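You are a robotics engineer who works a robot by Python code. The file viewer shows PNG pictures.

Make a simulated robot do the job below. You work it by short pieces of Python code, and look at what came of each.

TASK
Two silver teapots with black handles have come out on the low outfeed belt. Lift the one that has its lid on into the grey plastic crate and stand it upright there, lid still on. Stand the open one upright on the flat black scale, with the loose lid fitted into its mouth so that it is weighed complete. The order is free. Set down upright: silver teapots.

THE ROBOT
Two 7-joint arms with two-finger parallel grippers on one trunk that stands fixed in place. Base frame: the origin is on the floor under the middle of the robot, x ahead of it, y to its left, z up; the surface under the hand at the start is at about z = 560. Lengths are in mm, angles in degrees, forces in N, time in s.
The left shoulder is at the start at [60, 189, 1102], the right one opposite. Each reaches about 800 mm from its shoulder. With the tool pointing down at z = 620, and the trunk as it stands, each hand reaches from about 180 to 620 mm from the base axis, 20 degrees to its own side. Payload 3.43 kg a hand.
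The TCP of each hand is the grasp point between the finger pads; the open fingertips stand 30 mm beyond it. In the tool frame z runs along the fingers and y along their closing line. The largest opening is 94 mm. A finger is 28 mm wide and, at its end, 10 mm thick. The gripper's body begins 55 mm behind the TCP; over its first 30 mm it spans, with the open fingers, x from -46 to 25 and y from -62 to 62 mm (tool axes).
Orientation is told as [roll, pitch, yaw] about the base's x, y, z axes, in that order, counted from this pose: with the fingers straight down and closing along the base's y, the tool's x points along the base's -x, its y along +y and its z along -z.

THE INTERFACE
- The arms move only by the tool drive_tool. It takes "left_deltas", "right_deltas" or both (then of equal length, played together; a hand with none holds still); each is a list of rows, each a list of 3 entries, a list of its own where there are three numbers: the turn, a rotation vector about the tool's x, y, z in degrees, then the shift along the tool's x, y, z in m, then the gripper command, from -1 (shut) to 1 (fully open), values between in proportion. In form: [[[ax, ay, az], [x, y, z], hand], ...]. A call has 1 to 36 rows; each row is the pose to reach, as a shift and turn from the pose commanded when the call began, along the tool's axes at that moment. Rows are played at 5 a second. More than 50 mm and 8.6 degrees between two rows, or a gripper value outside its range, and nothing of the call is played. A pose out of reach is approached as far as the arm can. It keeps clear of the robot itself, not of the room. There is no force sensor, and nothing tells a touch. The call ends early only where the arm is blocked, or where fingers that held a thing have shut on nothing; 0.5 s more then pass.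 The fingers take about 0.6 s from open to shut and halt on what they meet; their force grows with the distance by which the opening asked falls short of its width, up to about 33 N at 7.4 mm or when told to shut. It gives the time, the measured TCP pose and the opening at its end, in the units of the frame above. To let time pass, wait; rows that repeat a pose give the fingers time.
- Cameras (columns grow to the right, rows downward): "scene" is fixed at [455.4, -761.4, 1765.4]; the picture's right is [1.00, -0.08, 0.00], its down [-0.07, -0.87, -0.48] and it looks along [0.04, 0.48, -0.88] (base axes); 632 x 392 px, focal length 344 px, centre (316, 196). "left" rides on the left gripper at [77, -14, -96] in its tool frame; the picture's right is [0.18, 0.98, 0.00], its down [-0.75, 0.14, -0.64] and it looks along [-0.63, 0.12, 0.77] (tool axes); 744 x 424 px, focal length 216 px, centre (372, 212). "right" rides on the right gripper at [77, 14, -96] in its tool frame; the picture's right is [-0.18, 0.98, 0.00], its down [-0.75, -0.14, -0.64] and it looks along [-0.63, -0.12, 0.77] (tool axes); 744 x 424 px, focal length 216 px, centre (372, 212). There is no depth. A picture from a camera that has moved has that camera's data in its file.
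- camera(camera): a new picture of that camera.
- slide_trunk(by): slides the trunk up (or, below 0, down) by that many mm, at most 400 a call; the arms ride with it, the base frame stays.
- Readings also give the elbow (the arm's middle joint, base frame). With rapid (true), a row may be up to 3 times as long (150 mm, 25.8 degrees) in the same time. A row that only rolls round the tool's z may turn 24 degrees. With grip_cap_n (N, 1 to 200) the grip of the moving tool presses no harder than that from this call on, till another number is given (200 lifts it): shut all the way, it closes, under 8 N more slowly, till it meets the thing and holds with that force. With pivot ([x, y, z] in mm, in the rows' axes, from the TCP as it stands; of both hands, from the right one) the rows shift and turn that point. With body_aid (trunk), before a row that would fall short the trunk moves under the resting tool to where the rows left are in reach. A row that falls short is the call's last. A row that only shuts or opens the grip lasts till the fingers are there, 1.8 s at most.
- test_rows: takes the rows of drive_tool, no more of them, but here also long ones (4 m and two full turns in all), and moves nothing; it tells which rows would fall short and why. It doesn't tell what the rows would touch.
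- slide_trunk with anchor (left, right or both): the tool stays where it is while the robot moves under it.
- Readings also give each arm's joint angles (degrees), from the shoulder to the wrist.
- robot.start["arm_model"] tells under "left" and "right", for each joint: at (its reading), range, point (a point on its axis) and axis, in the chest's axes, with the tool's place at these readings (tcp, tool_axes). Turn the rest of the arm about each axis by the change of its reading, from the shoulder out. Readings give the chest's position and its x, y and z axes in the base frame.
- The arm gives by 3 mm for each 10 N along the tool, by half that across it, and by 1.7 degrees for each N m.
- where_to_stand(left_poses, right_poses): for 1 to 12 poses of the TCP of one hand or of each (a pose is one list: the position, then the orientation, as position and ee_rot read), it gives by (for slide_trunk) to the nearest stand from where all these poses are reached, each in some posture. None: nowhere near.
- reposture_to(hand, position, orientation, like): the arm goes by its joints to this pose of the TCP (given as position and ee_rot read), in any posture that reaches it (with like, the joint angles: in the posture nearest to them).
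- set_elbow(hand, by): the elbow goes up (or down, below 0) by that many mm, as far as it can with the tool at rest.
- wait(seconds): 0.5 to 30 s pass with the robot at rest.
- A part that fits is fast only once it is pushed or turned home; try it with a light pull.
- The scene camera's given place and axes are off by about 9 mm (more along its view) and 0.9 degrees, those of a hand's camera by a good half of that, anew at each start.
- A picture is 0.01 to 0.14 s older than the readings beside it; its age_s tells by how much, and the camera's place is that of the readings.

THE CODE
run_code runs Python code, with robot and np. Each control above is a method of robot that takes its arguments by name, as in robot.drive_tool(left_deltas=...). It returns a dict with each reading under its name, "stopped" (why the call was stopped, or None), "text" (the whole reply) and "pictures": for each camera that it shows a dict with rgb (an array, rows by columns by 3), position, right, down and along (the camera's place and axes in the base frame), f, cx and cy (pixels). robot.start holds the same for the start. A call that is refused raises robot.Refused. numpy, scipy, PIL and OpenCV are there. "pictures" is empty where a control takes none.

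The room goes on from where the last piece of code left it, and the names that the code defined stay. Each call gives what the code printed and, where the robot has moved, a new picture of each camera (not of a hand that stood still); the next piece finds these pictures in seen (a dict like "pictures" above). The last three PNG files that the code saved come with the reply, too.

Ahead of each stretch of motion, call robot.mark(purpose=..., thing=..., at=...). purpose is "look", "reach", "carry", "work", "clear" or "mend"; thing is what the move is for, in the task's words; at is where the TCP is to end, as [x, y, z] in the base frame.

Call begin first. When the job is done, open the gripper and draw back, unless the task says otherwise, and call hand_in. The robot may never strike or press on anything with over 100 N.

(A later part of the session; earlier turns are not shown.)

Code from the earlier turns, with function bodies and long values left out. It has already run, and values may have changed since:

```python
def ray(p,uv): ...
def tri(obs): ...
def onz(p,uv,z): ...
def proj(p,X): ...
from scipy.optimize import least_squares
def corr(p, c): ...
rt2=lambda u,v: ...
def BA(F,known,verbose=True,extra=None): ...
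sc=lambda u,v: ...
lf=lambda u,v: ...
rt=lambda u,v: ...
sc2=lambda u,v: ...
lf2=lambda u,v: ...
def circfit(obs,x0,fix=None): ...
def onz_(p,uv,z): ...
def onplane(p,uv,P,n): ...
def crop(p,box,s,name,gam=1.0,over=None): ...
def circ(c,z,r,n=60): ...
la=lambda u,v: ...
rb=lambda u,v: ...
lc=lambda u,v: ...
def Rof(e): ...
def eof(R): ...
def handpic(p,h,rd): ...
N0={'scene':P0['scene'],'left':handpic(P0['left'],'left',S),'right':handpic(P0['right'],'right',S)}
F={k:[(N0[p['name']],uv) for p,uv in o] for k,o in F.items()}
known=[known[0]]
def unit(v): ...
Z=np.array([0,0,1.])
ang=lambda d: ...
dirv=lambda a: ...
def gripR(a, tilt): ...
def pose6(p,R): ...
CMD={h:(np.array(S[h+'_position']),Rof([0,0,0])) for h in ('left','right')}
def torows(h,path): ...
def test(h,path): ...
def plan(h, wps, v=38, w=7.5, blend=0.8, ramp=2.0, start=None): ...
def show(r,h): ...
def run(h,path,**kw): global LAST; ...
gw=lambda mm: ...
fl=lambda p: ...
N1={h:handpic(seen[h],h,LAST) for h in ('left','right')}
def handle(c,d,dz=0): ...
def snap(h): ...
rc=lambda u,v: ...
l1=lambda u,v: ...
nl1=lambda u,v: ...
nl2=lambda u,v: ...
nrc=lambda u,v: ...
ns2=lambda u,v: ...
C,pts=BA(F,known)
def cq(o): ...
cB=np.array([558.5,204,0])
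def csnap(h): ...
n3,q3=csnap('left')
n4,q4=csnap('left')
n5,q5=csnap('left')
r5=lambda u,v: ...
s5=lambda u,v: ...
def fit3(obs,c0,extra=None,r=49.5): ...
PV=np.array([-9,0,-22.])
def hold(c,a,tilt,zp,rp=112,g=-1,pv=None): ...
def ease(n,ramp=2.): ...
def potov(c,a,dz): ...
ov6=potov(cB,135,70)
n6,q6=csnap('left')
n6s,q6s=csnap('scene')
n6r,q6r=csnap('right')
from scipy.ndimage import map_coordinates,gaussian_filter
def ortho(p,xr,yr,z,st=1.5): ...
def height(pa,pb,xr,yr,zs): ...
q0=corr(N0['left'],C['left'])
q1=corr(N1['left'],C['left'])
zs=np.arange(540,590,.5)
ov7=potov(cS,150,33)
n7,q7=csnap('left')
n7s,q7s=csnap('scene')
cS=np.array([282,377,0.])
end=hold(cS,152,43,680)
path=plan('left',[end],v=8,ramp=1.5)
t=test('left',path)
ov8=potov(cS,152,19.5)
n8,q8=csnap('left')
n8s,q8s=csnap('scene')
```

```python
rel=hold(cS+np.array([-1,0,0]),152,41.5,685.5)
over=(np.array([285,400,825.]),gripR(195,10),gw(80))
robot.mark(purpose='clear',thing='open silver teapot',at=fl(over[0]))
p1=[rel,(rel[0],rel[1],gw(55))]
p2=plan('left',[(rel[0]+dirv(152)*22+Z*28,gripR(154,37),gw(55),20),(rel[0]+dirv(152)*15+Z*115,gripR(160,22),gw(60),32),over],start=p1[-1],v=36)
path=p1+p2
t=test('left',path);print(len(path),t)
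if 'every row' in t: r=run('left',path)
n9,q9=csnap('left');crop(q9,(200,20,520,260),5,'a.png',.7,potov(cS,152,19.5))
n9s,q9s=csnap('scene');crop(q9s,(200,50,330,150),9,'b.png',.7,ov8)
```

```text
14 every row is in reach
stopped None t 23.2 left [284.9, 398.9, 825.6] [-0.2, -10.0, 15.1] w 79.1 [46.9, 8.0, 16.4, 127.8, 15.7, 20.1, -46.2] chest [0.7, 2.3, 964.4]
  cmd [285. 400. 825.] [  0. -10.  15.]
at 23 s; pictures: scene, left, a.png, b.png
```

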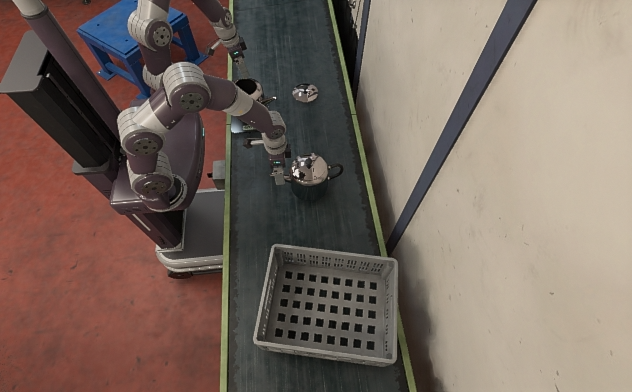

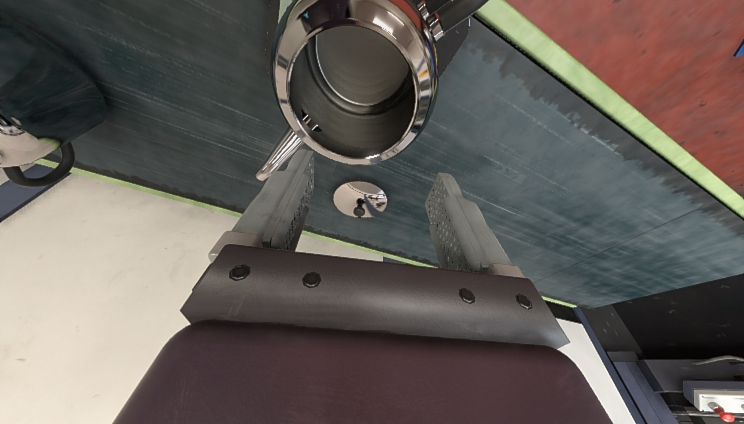

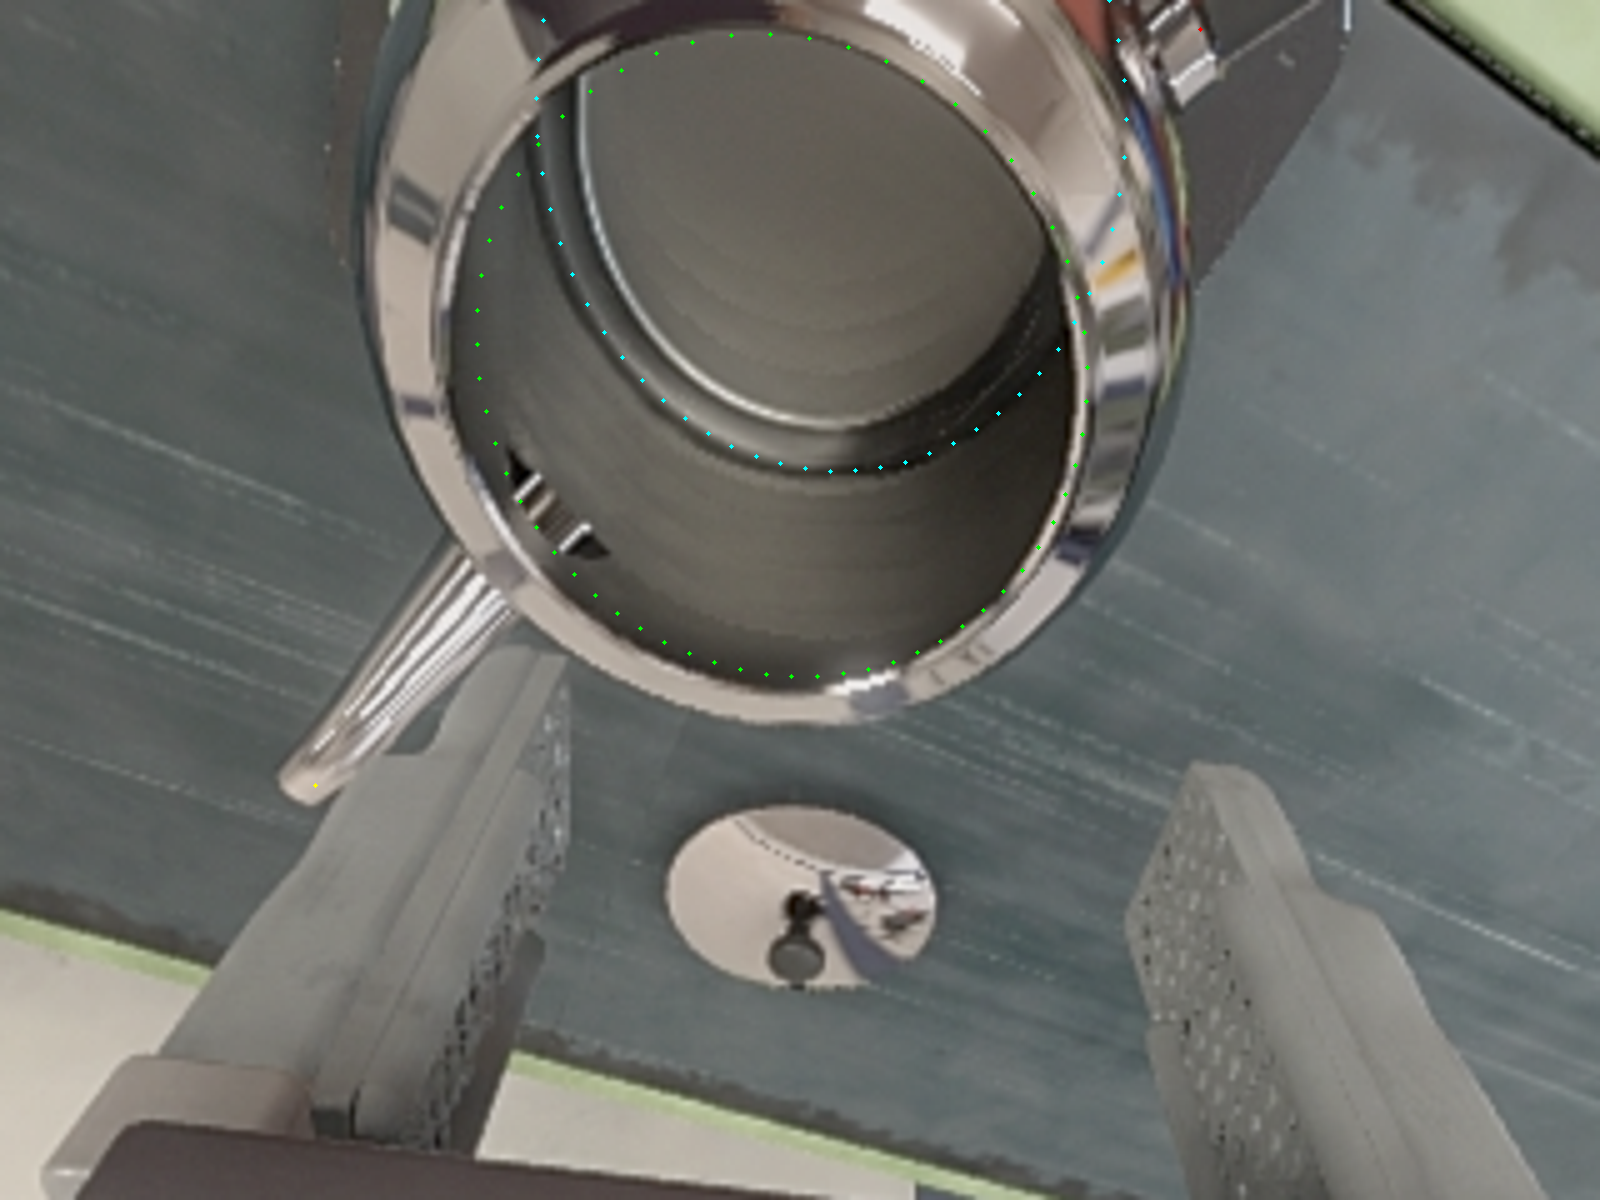

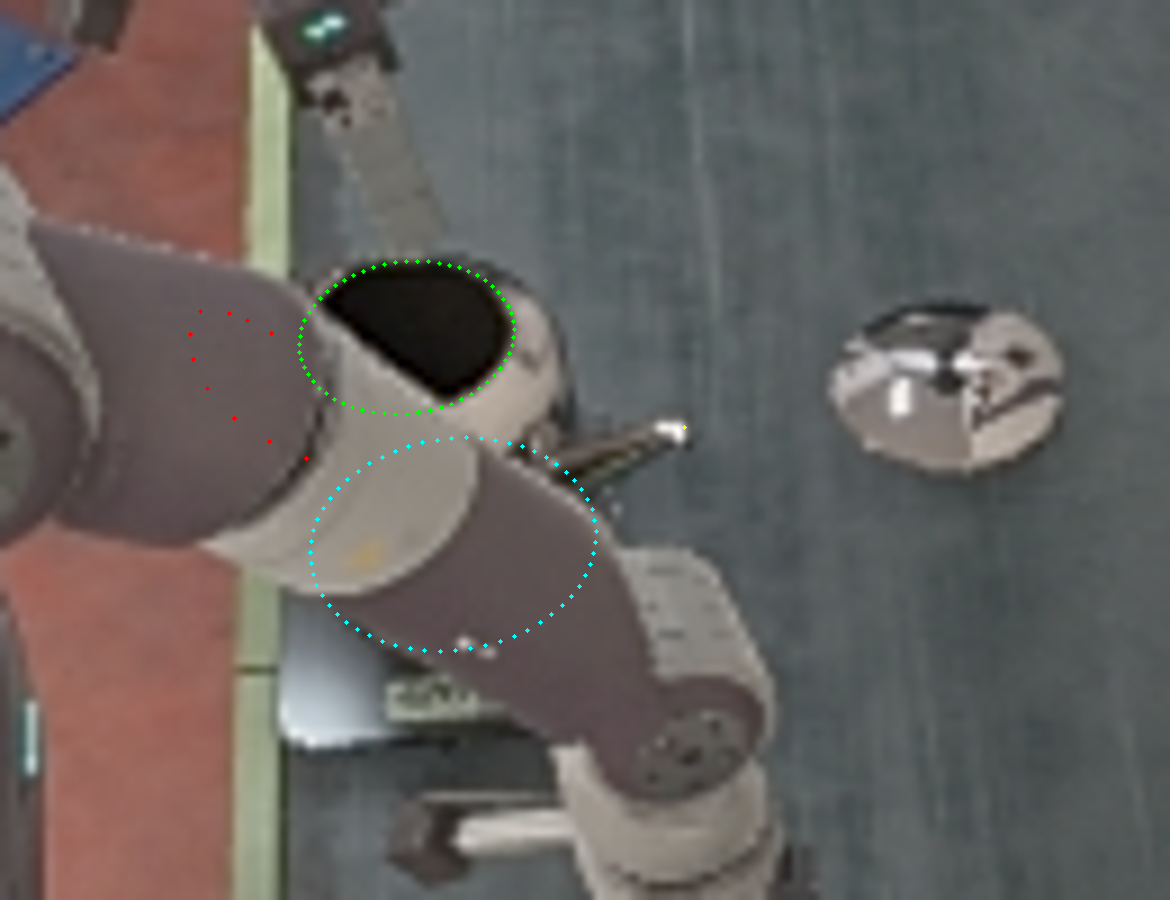

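```python
l9=lambda u,v:(q9,(200+u/5,20+v/5))
s9=lambda u,v:(q9s,(200+u/9,50+v/9))
m9=[l9(*a) for a in [(450,340),(468,225),(520,135),(620,52),(730,28),(850,48),(950,108),(1030,205),(1072,330),(1075,430),(1045,530),(985,605),(900,662),(780,690),(670,668),(570,607),(490,505),(460,430)]]
for z in (716,720,724,728):
    s=least_squares(lambda x:[np.linalg.norm(onz_(p,uv,z)[:2]-x[:2])-x[2] for p,uv in m9],[280,380,50]);print(z,s.x.round(1),np.abs(s.fun).max().round(1))
bot=[l9(*a) for a in [(582,100),(592,200),(630,300),(700,380),(770,417),(830,426),(900,412)]]
for z in (578,582):
    s=least_squares(lambda x:[np.linalg.norm(onz_(p,uv,z)[:2]-x[:2])-x[2] for p,uv in bot],[280,380,50]);print('bottom',z,s.x.round(1),np.abs(s.fun).max().round(1))
print(circfit(m9+[s9(330,295),s9(370,268),s9(420,260),s9(480,277),s9(513,330),s9(495,372),s9(455,398)],[282,377,720,50]))
l7=lambda u,v:(q7,(430+u/16,170+v/16))
print('knob top',tri([l7(603,612),l9(797,961),(q0,(220+1221/6,90+616/6))]))
lidobs=[l7(115,312),l7(1185,335),l7(640,192),l7(800,478),l7(350,215),l7(950,228),l7(400,455),l9(666,893),l9(937,897),l9(800,805),l9(840,985),l9(715,825),l9(890,830),l9(705,958),l9(905,953)]+[(q1,(130+u/3,v/3)) for u,v in [(948,40),(975,132),(1030,197),(1100,214),(1200,190),(1300,123),(1400,5)]]
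print('lid',circfit(lidobs,[544,482,562,62]))
kL=tri([l7(603,612),l9(797,961),(q0,(220+1221/6,90+616/6))])[0]
nn=unit((kL-q7['position'])*[1,1,0])
for nme,a in dict(kl=(497,600),kr=(712,602),kl2=(497,560),kr2=(712,565),neckl=(562,505),neckr=(657,505),base=(608,440)).items():
    X=onplane(*l7(*a),kL,nn);print(nme,X.round(1))
```

```text
716 [286.7 374.9  53.1] 1.0
720 [284.9 374.7  52. ] 1.0
724 [283.1 374.4  50.9] 1.0
728 [281.3 374.1  49.7] 0.9
bottom 578 [284.6 375.3  60. ] 0.4
bottom 582 [283.6 375.1  59.2] 0.4
(array([282.9, 374. , 724.1,  50.2]), array([-0.2, -0.3, -0.4,  0.3,  0.4,  0.7,  0.9,  1. ,  0.8,  1. ,  1.1,
        0.2,  0. ,  1.2,  1.3,  1.3,  0.8,  0.5, -3.6, -1.1, -0.8, -1.2,
       -0.9, -0.9, -2. ]))
knob top (array([540.6, 478.2, 603.5]), array([0.6, 0.8, 0.5]))
lid (array([541.7, 478.5, 570.1,  61.8]), array([-0.1, -0.4,  6.4,  7. ,  3.6,  2.8,  3.9,  0.8, -1.4, -1.1, -3.7,
       -1.7, -0.5,  0.9, -6. , -2. , -3.4, -2.4, -1.8, -0.4,  0.3, -0.8]))
kl [540.7 466.5 602.7]
kr [540.5 491.  601.5]
kl2 [540.7 466.2 597.5]
kr2 [540.5 490.7 596.9]
neckl [540.6 473.2 590.1]
neckr [540.6 484.1 589.6]
base [540.6 478.  581.5]
at 23 s; pictures: none, as the robot has not moved
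```

```python
RLd=gripR(211,6)
kL=np.array([542,479.5,599.])
gL=kL-RLd[:,2]*15
preL=gL-RLd[:,2]*50
robot.mark(purpose='reach',thing='loose lid',at=fl(gL))
path=plan('left',[(np.array([420,450,795.]),gripR(204,8),gw(65)),(preL,RLd,gw(55),32)],v=40)
t=test('left',path+[(gL,RLd,0)]);print(len(path),t)
if 'every row' in t: r=run('left',path)
n10,q10=csnap('left')
crop(q10,(240,20,520,240),5,'a.png',.7,[(circ(kL,599,12.2,24),(255,0,0)),(circ(kL,566,62),(0,255,0))])
n10s,q10s=csnap('scene');crop(q10s,(200,30,350,150),8,'b.png',.7)
```

```text
12 every row is in reach
stopped None t 26.3 left [534.9, 475.4, 665.2] [0.1, -6.0, 30.9] w 55.6 [31.0, 70.1, 3.1, 60.3, -0.2, 40.4, 0.1] chest [2.4, 1.3, 964.6]
  cmd [536.2 476.  663.6] [-0. -6. 31.]
at 26 s; pictures: scene, left, a.png, b.png
```

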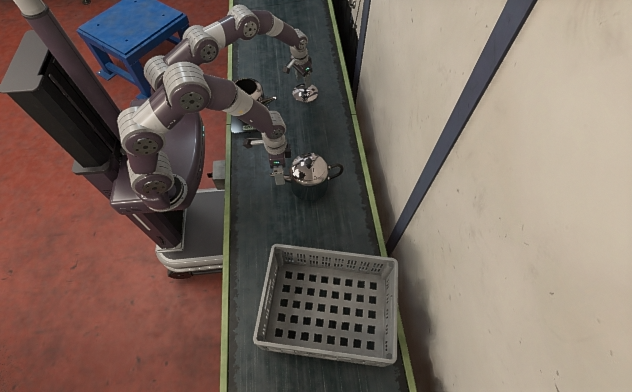

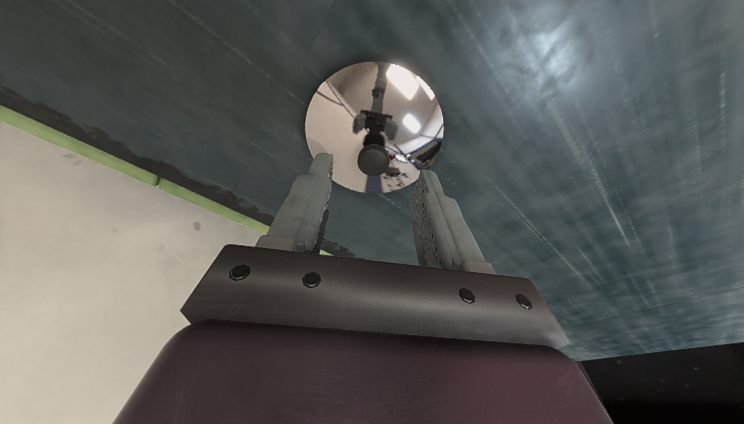

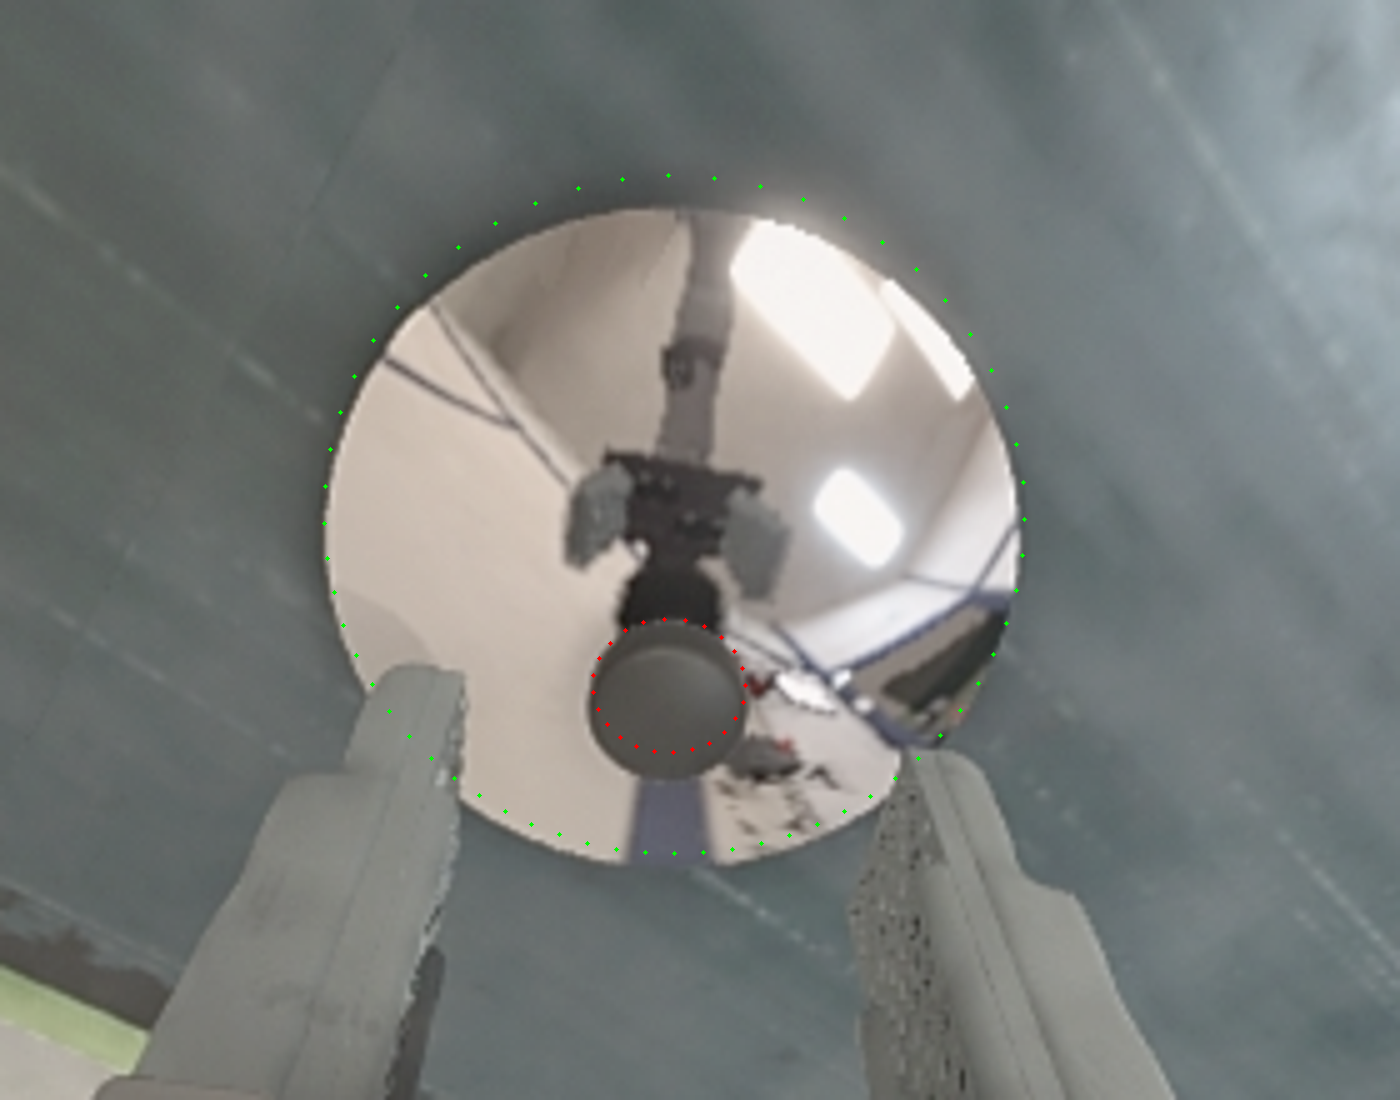

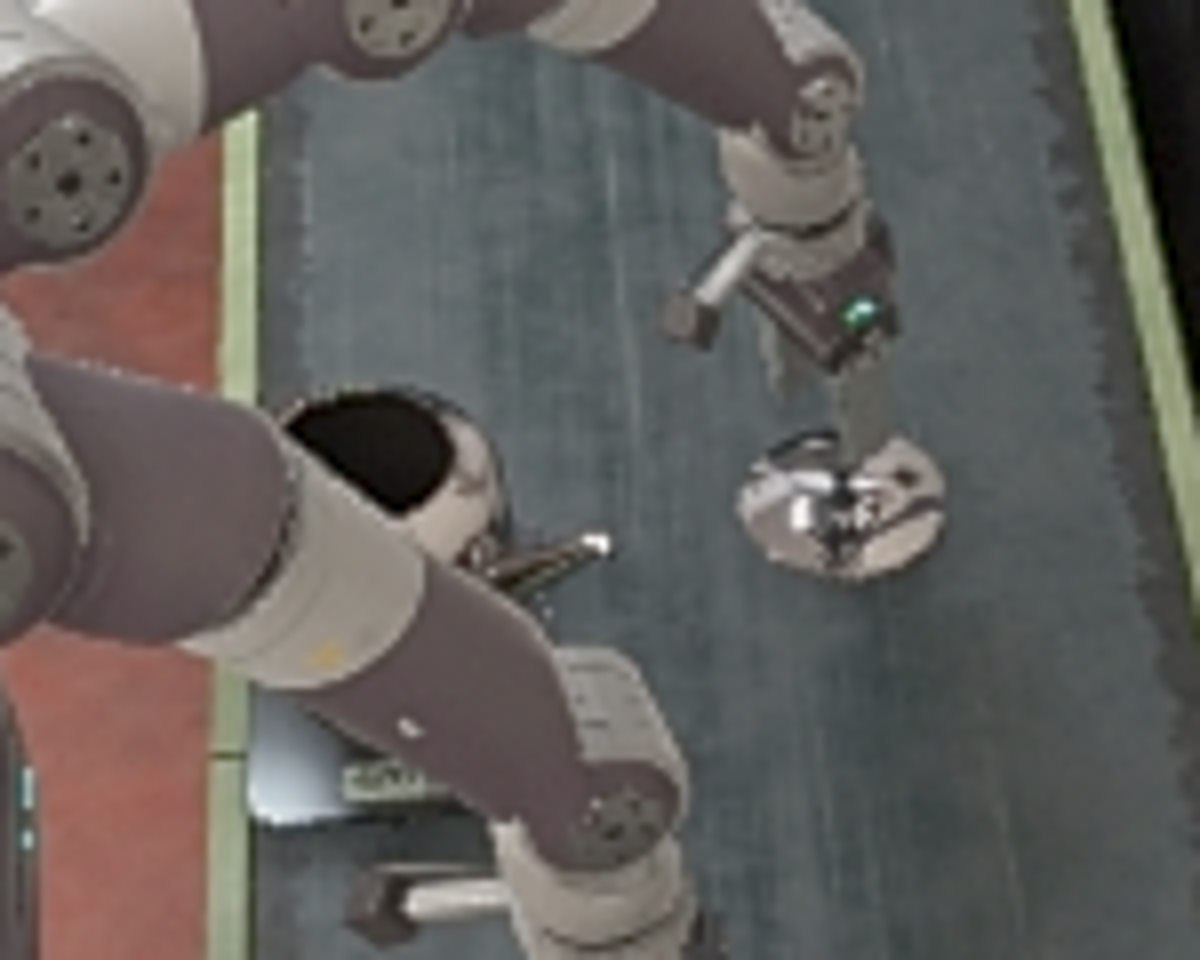

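```python
def BA2(F,known):
    keys=list(F);views={}
    for k in keys:
        for p,uv in F[k]:
            if p['name']!='scene': views.setdefault(id(p),len(views))
    nv=len(views);o=18+6*nv
    X0=np.concatenate([C['scene'],C['left'],C['right'],np.zeros(6*nv)]+[tri([cq(a) for a in F[k]])[0] for k in keys])
    idx={'scene':0,'left':6,'right':12}
    sig=np.array([6,6,10,.6,.6,.6]+[3.5,3.5,3.5,.4,.4,.4]*2+[.7,.7,.7,.13,.13,.13]*nv)
    def cam(x,p,own=True):
        c=x[idx[p['name']]:idx[p['name']]+6]
        if own and id(p) in views: i=18+6*views[id(p)];c=c+x[i:i+6]
        return corr(p,c)
    def res(x):
        r=[x[:o]/sig];cache={}
        for i,k in enumerate(keys):
            for p,uv in F[k]:
                if id(p) not in cache: cache[id(p)]=cam(x,p)
                r.append((proj(cache[id(p)],x[o+3*i:o+3*i+3])-uv)/0.5)
        for (p,uv),X in known: r.append((proj(cam(x,p,False),X)-uv)/1.0)
        return np.concatenate(r)
    s=least_squares(res,X0,loss='soft_l1');x=s.x
    Cn={n:x[i:i+6] for n,i in idx.items()};P={k:x[o+3*i:o+3*i+3] for i,k in enumerate(keys)}
    for n in Cn: print(n,Cn[n].round(2))
    for k in keys:
        if not k.startswith('hole') or k=='hole5': print(k,P[k].round(1),[float(np.linalg.norm(proj(cam(x,p),P[k])-uv).round(1)) for p,uv in F[k]])
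    return Cn,P
F['knobL']=[F['knobL'][0],(N0['left'],(220+1221/6,90+616/6)),(N0['right'],(480+1247/6,45+368/6)),(n7,(430+603/16,170+612/16)),(n9,(200+797/5,20+961/5)),(n10,(240+666/5,20+714/5)),(n8,(220+1213/5,30+900/5))]
F['logo']+= [(n7,(150+906/3,20+285/3)),(n8,(220+1158/5,30+476/5))]
F['disp2']+=[(n7,(150+393/3,20+320/3)),(n8,(220+279/5,30+511/5))]
F['knobA']+=[(n7,(150+324/3,20+672/3)),(n6,(200+86/4,20+828/4))]
F['spoutA']+=[(n7,(150+150/3,20+600/3))]
F['beltseam']+=[(n6,(200+1305/4,20+470/4)),(n5,(200+1372/4,20+578/4))]
C,pts=BA2(F,known)
q10=corr(n10,C['left']);q9=corr(n9,C['left']);q7=corr(n7,C['left'])
l10=lambda u,v:(q10,(240+u/5,20+v/5))
rim=[l10(*a) for a in [(326,540),(350,415),(430,303),(540,232),(670,207),(800,232),(920,310),(995,420),(1021,540),(1000,655),(850,815),(750,857),(600,859),(500,822),(345,640)]]
for z in (560,565,570):
    s=least_squares(lambda x:[np.linalg.norm(onz_(p,uv,z)[:2]-x[:2])-x[2] for p,uv in rim],[540,480,60]);print('rim',z,s.x.round(1),np.abs(s.fun).max().round(1))
m9=[(q9,uv) for p,uv in m9];bot=[(q9,uv) for p,uv in bot]
for ob,z in ((m9,718),(m9,722),(m9,726),(bot,579)):
    s=least_squares(lambda x:[np.linalg.norm(onz_(p,uv,z)[:2]-x[:2])-x[2] for p,uv in ob],[280,380,50]);print(z,s.x.round(1),np.abs(s.fun).max().round(1))
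```

```text
scene [ 0.37 -0.1   6.28  0.86  0.93  0.94]
left [-1.26  0.35  1.85  0.07 -0.4   0.29]
right [-6.78  0.13  0.28 -0.03  0.17  0.35]
knobA [510.6 -39.1 740.5] [0.3, 0.7, 0.7, 0.2, 0.3, 0.4]
spoutA [366.5 -55.3 696.5] [1.3, 0.1, 0.1, 0.2, 0.1]
spoutB [527.1  85.2 698.4] [0.1, 0.2, 0.2]
knobL [542.6 479.2 603.9] [1.4, 0.2, 0.3, 0.3, 0.2, 0.2, 0.0]
hAtop [591.5 -30.9 679. ] [0.5, 0.2]
beltseam [750.4 329.5 556.5] [0.7, 0.2, 0.2, 0.1, 0.4, 0.2]
T [332.8 284.  577.8] [0.4, 0.3, 0.1]
disp1 [308.9 272.5 577. ] [0.3, 0.1, 0.1]
disp2 [248.3 272.1 576.9] [0.2, 0.1, 0.0, 0.5, 0.4]
logo [256.4 459.3 579.2] [0.5, 0.1, 0.1, 0.1]
hole5 [ 536.9 -576.4  568.6] [0.1, 0.1]
cr1 [ 372.2 -343.4  721.2] [0.0, 0.0]
cr3 [ 680.8 -713.5  719. ] [0.4, 0.5]
fB [538.7 281.3 682.4] [0.1, 0.6]
rim 560 [547.3 484.   64.3] 1.0
rim 565 [545.2 482.3  62.6] 1.0
rim 570 [543.2 480.6  60.9] 1.0
718 [285.6 374.9  52.7] 0.9
722 [283.8 374.6  51.6] 0.9
726 [282.  374.3  50.5] 0.9
579 [284.1 376.   59.9] 0.4
at 26 s; pictures: none, as the robot has not moved
```

```python
OFF=np.array([1,.7,-1.3])
kL=np.array([542.8,479.6,603.9])
gL=kL-RLd[:,2]*16+OFF
robot.mark(purpose='reach',thing='loose lid',at=fl(gL))
r=run('left',plan('left',[(gL,RLd,gw(44))],v=20,ramp=1.5)+[(gL,RLd,-1)])
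n11,q11=csnap('left')
crop(q11,(240,40,520,260),4,'a.png',.7,[(circ(kL,604,12.2,24),(255,0,0)),(circ(kL,571,60.6),(0,255,0))])
if 18<r['left_width']<28 and not r['stopped']:
    cM=np.array([284,375.2,760.]);gM=gL+cM-kL
    robot.mark(purpose='carry',thing='loose lid',at=fl(gM))
    path=plan('left',[(gL+np.array([-4,-3,45]),RLd,-1,22),(gL+np.array([-50,-22,190]),RLd,-1),(gM+np.array([45,18,52]),RLd,-1),(gM+Z*26,RLd,-1,22)],v=36)
    t=test('left',path);print(len(path),t)
    if 'every row' in t: r=run('left',path)
    n12,q12=csnap('left')
    ov=[(circ(cM,786,12.2,24),(255,0,0)),(circ(cM,753,60.6),(0,255,0)),(circ(cM,700,73),(0,255,255))]
    crop(q12,(240,40,520,260),4,'b.png',.7,ov)
    n12s,q12s=csnap('scene');crop(q12s,(200,30,320,150),8,'c.png',.7,ov[1:2]+[(circ(cM,722,51),(255,255,0))])
```

```text
stopped None t 28.0 left [540.5, 478.6, 618.5] [0.0, -5.7, 30.9] w 24.1 [31.1, 79.0, 2.0, 52.3, 0.1, 40.8, -0.3] chest [2.5, 1.4, 964.6]
  cmd [542.4 479.4 618.5] [-0. -6. 31.]
16 every row is in reach
stopped None t 31.6 left [282.4, 373.8, 801.3] [0.0, -5.6, 30.9] w 24.1 [40.5, 8.0, 21.7, 127.5, 3.5, 17.2, -12.9] chest [0.9, 1.2, 964.0]
  cmd [283.6 375.  800.6] [-0. -6. 31.]
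at 32 s; pictures: scene, left, a.png, b.png, c.png
```

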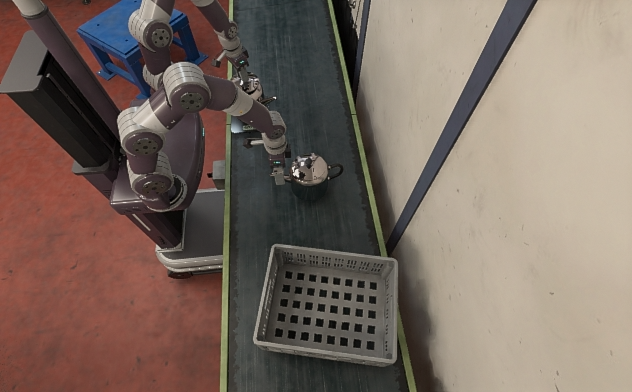

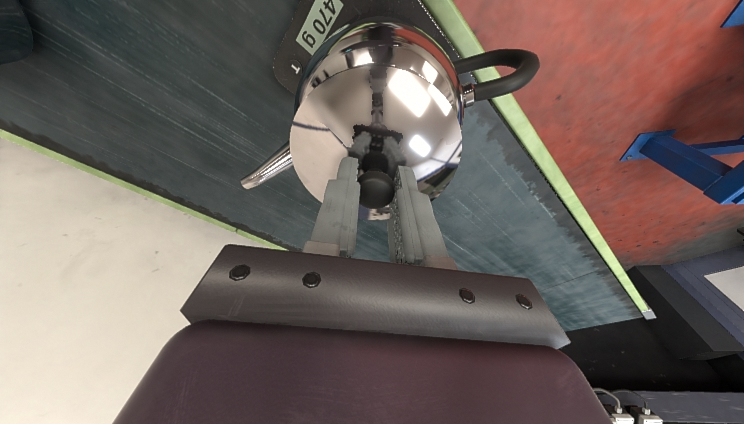

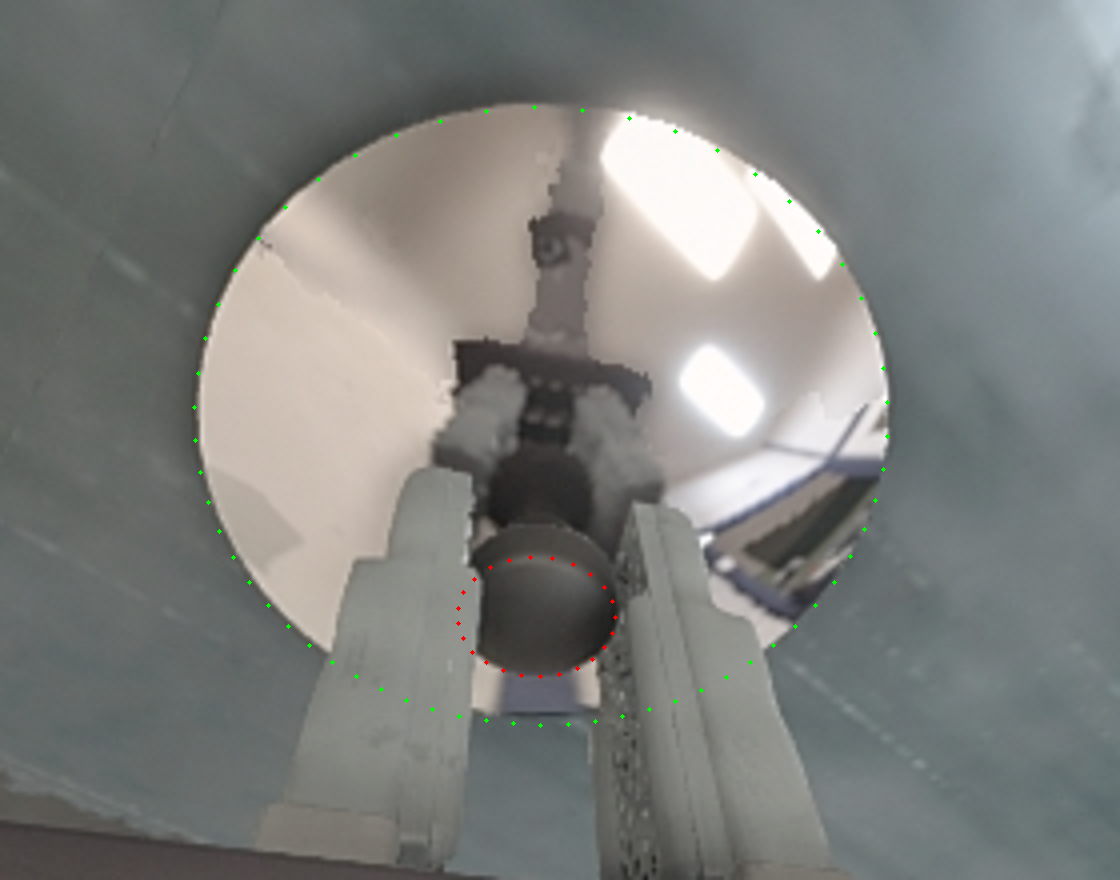

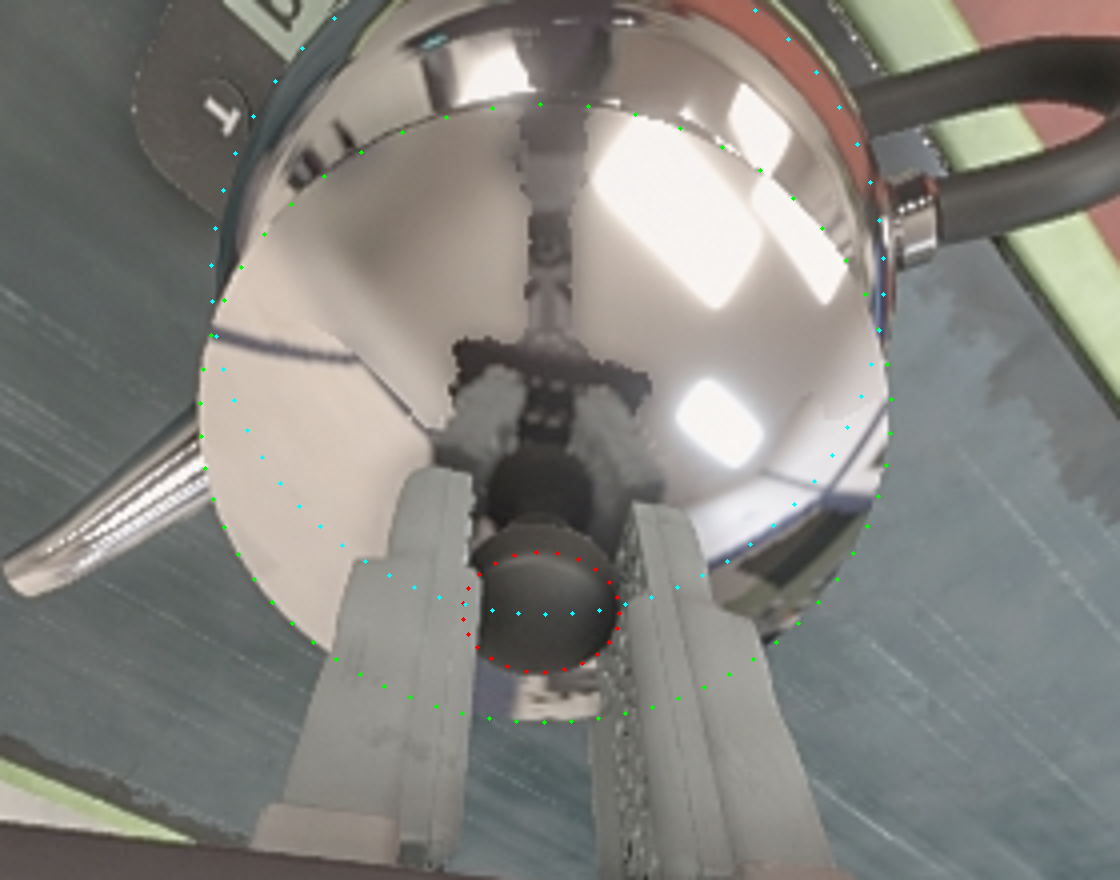

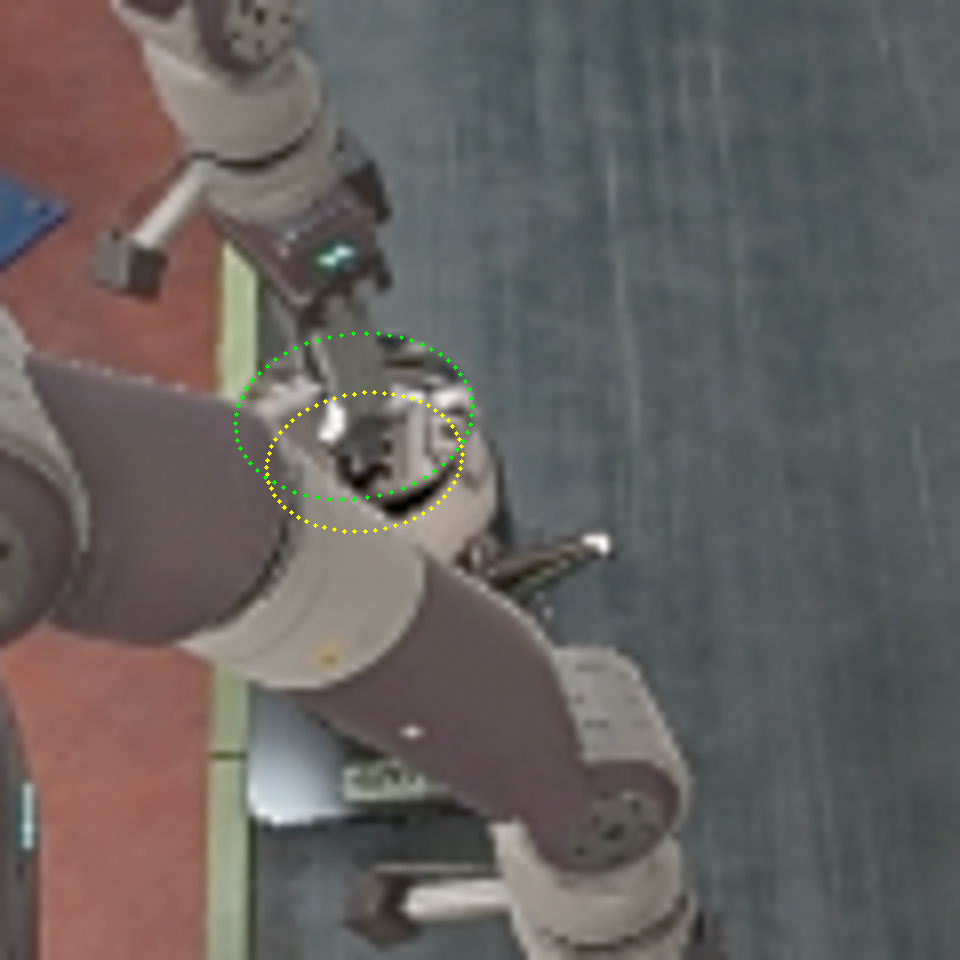

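```python
crop(q12,(230,0,550,200),5,'a.png',.6)
crop(q9,(230,0,550,200),5,'b.png',.6)
```

```text
at 32 s; pictures: a.png, b.png
```

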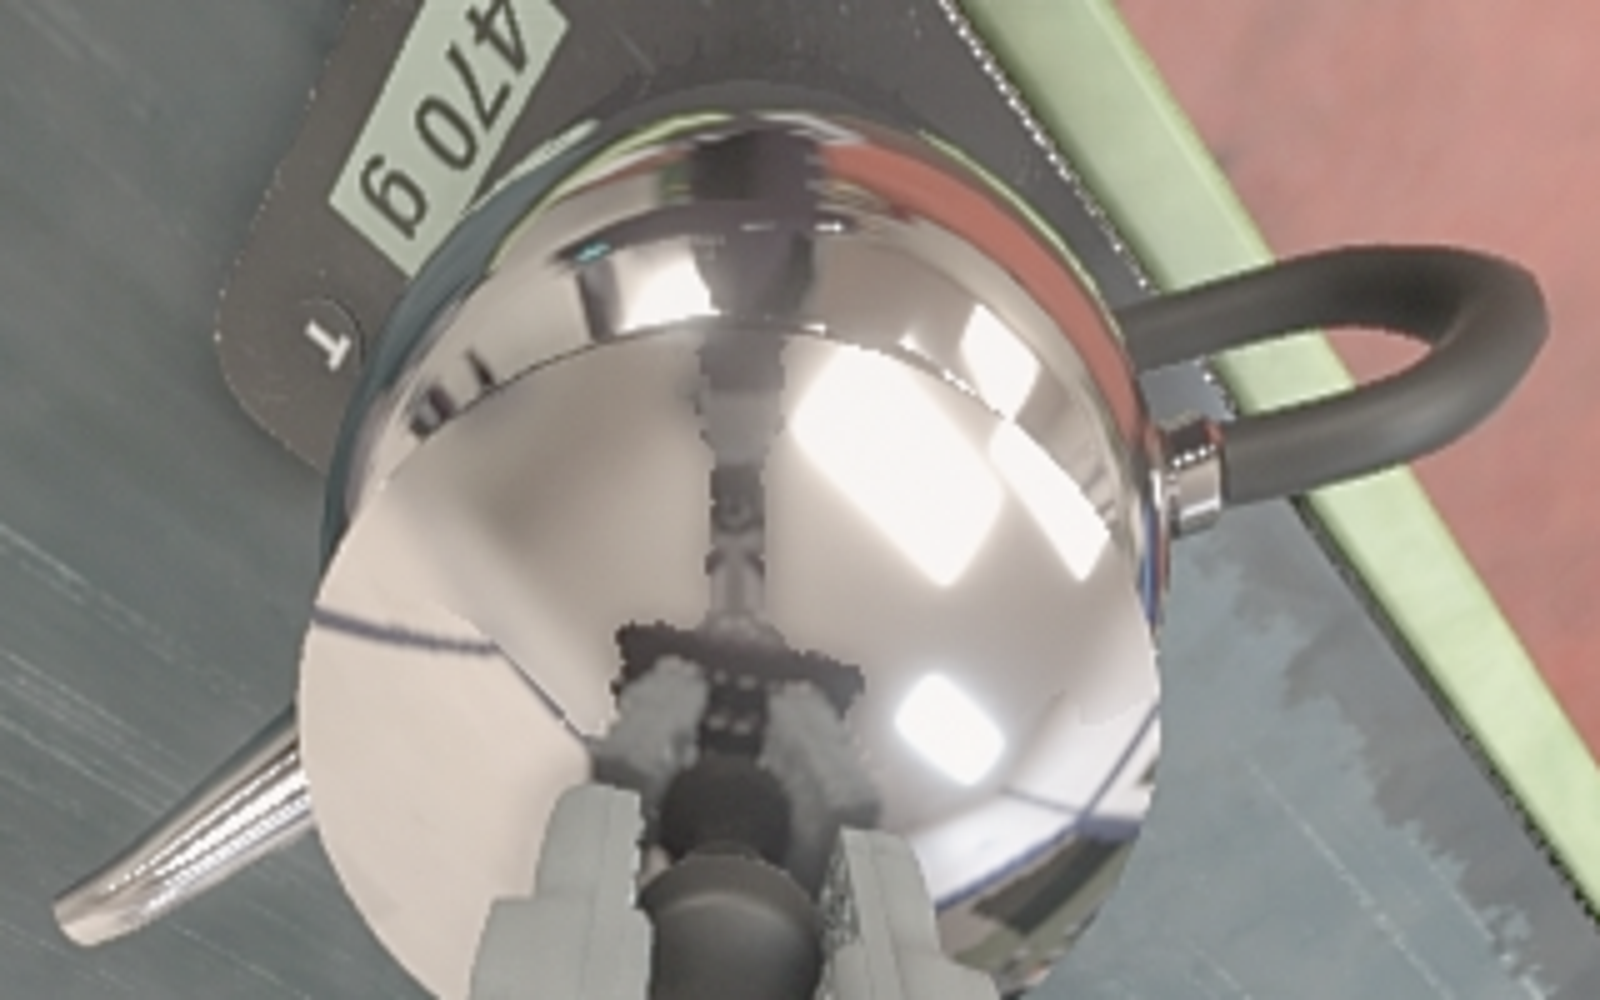

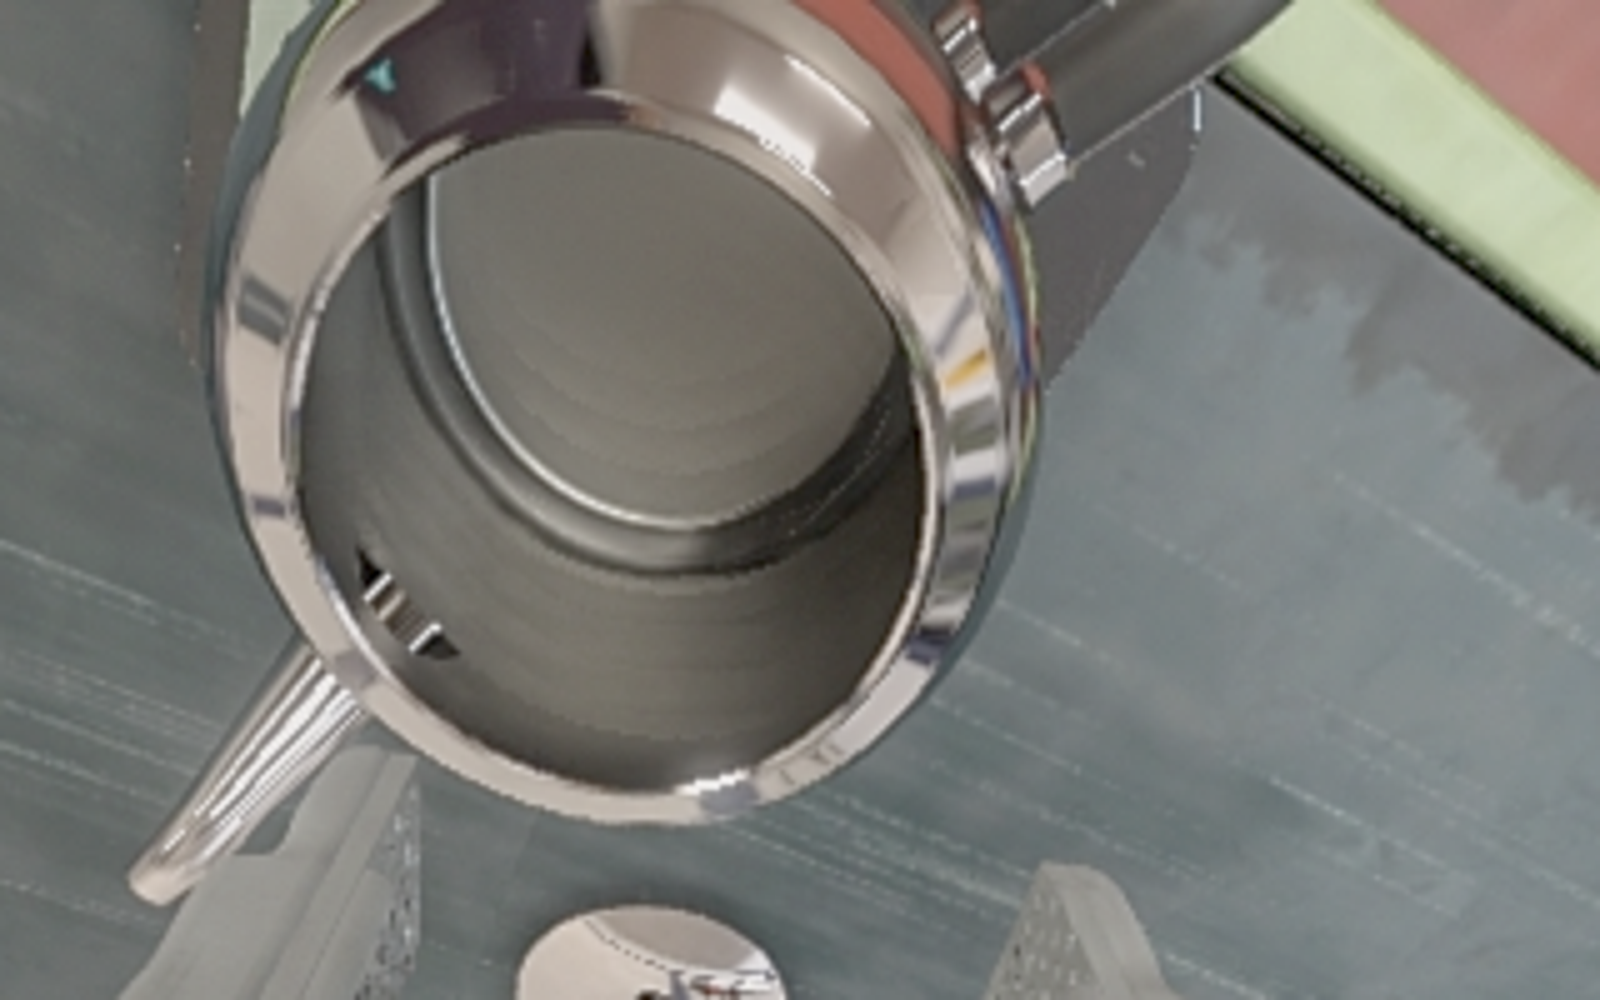

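```python
s12=[(q12,(230+u/5,v/5)) for u,v in [(322,530),(330,450),(362,360),(412,277),(500,180),(600,115),(730,82),(850,98),(950,145),(1050,232),(1118,328),(1170,555)]]
s9_=[(q9,(230+u/5,v/5)) for u,v in [(285,40),(238,125),(208,250),(206,370),(232,500),(295,635),(1043,410),(1030,520),(990,615),(925,705),(1035,290)]]
def gap(p,uv,c,R,zs,rr=25):
    o,d=ray(p,uv);z=np.linspace(590,zs+rr*0.9,300)
    X=o+np.outer((z-o[2])/d[2],d)
    prof=np.where(z<zs,R,R-rr+np.sqrt(np.maximum(0,rr**2-(z-zs)**2)))
    return (np.linalg.norm(X[:,:2]-c,axis=1)-prof).min()
for zs in (692,697,702):
    for nm,ob in (('v12',s12),('v9',s9_)):
        s=least_squares(lambda x:[gap(p,uv,x[:2],x[2],zs) for p,uv in ob],[284,375,73]);print(zs,nm,s.x.round(1),s.fun.round(1))
print('T',onz(q12,(230+329/5,343/5),577.8),'disp1',onz(q12,(230+329/5,201/5),577),pts['T'].round(1),pts['disp1'].round(1))
rim12=[(q12,(230+u/5,v/5)) for u,v in [(299,700),(318,590),(385,480),(500,383),(600,340),(720,324),(850,345),(1000,420),(1100,530),(1150,630),(1160,720),(1135,850),(1060,965),(345,880),(420,985)]]
for z in (751,753,755):
    s=least_squares(lambda x:[np.linalg.norm(onz_(p,uv,z)[:2]-x[:2])-x[2] for p,uv in rim12],[280,380,50]);print(z,s.x.round(1),np.abs(s.fun).max().round(1))
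```

```text
692 v12 [285.6 379.1  76.6] [-0.7  0.1  0.3  0.6  1.5 -0.6 -1.9 -1.3  1.1  1.1  0.5 -0.6]
692 v9 [286.3 375.6  75.1] [ 0.5  0.4 -0.3 -0.6 -0.5  0.7 -0.3  0.5  0.1 -0.2 -0.3]
697 v12 [284.1 377.7  74.9] [-0.8  0.1  0.4  0.7  1.6 -0.7 -2.1 -1.4  1.2  1.2  0.6 -0.7]
697 v9 [284.3 375.2  73.3] [ 0.5  0.4 -0.3 -0.6 -0.5  0.6 -0.3  0.5  0.1 -0.2 -0.3]
702 v12 [282.6 376.4  73.1] [-0.8  0.1  0.4  0.8  1.7 -0.7 -2.3 -1.5  1.3  1.2  0.6 -0.8]
702 v9 [282.2 374.9  71.5] [ 0.5  0.4 -0.3 -0.6 -0.4  0.6 -0.3  0.5  0.1 -0.2 -0.3]
T [332.7 285.1 577.8] disp1 [307.5 272.1 577. ] [332.8 284.  577.8] [308.9 272.5 577. ]
751 [284.9 375.5  61.3] 0.8
753 [283.9 374.7  60.4] 0.8
755 [283.  373.8  59.5] 0.8
at 32 s; pictures: none, as the robot has not moved
```

```python
gM2=gM+np.array([-.7,1.7,0])
robot.mark(purpose='carry',thing='loose lid',at=fl(gM2-Z*2))
path=[(gM2+Z*dz,RLd,-1) for dz in (21,14,8,3,0,-2)]
r=run('left',path)
n13,q13=csnap('left');crop(q13,(230,0,550,240),4,'a.png',.6)
n13s,q13s=csnap('scene');crop(q13s,(200,30,320,150),8,'c.png',.7)
```

```text
stopped None t 33.1 left [282.5, 375.8, 775.3] [-0.1, -5.9, 30.9] w 24.1 [40.9, 13.4, 22.1, 127.7, 5.8, 11.1, -15.7] chest [0.7, 1.1, 966.1]
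  cmd [282.9 376.7 772.6] [-0. -6. 31.]
at 33 s; pictures: scene, left, a.png, c.png
```

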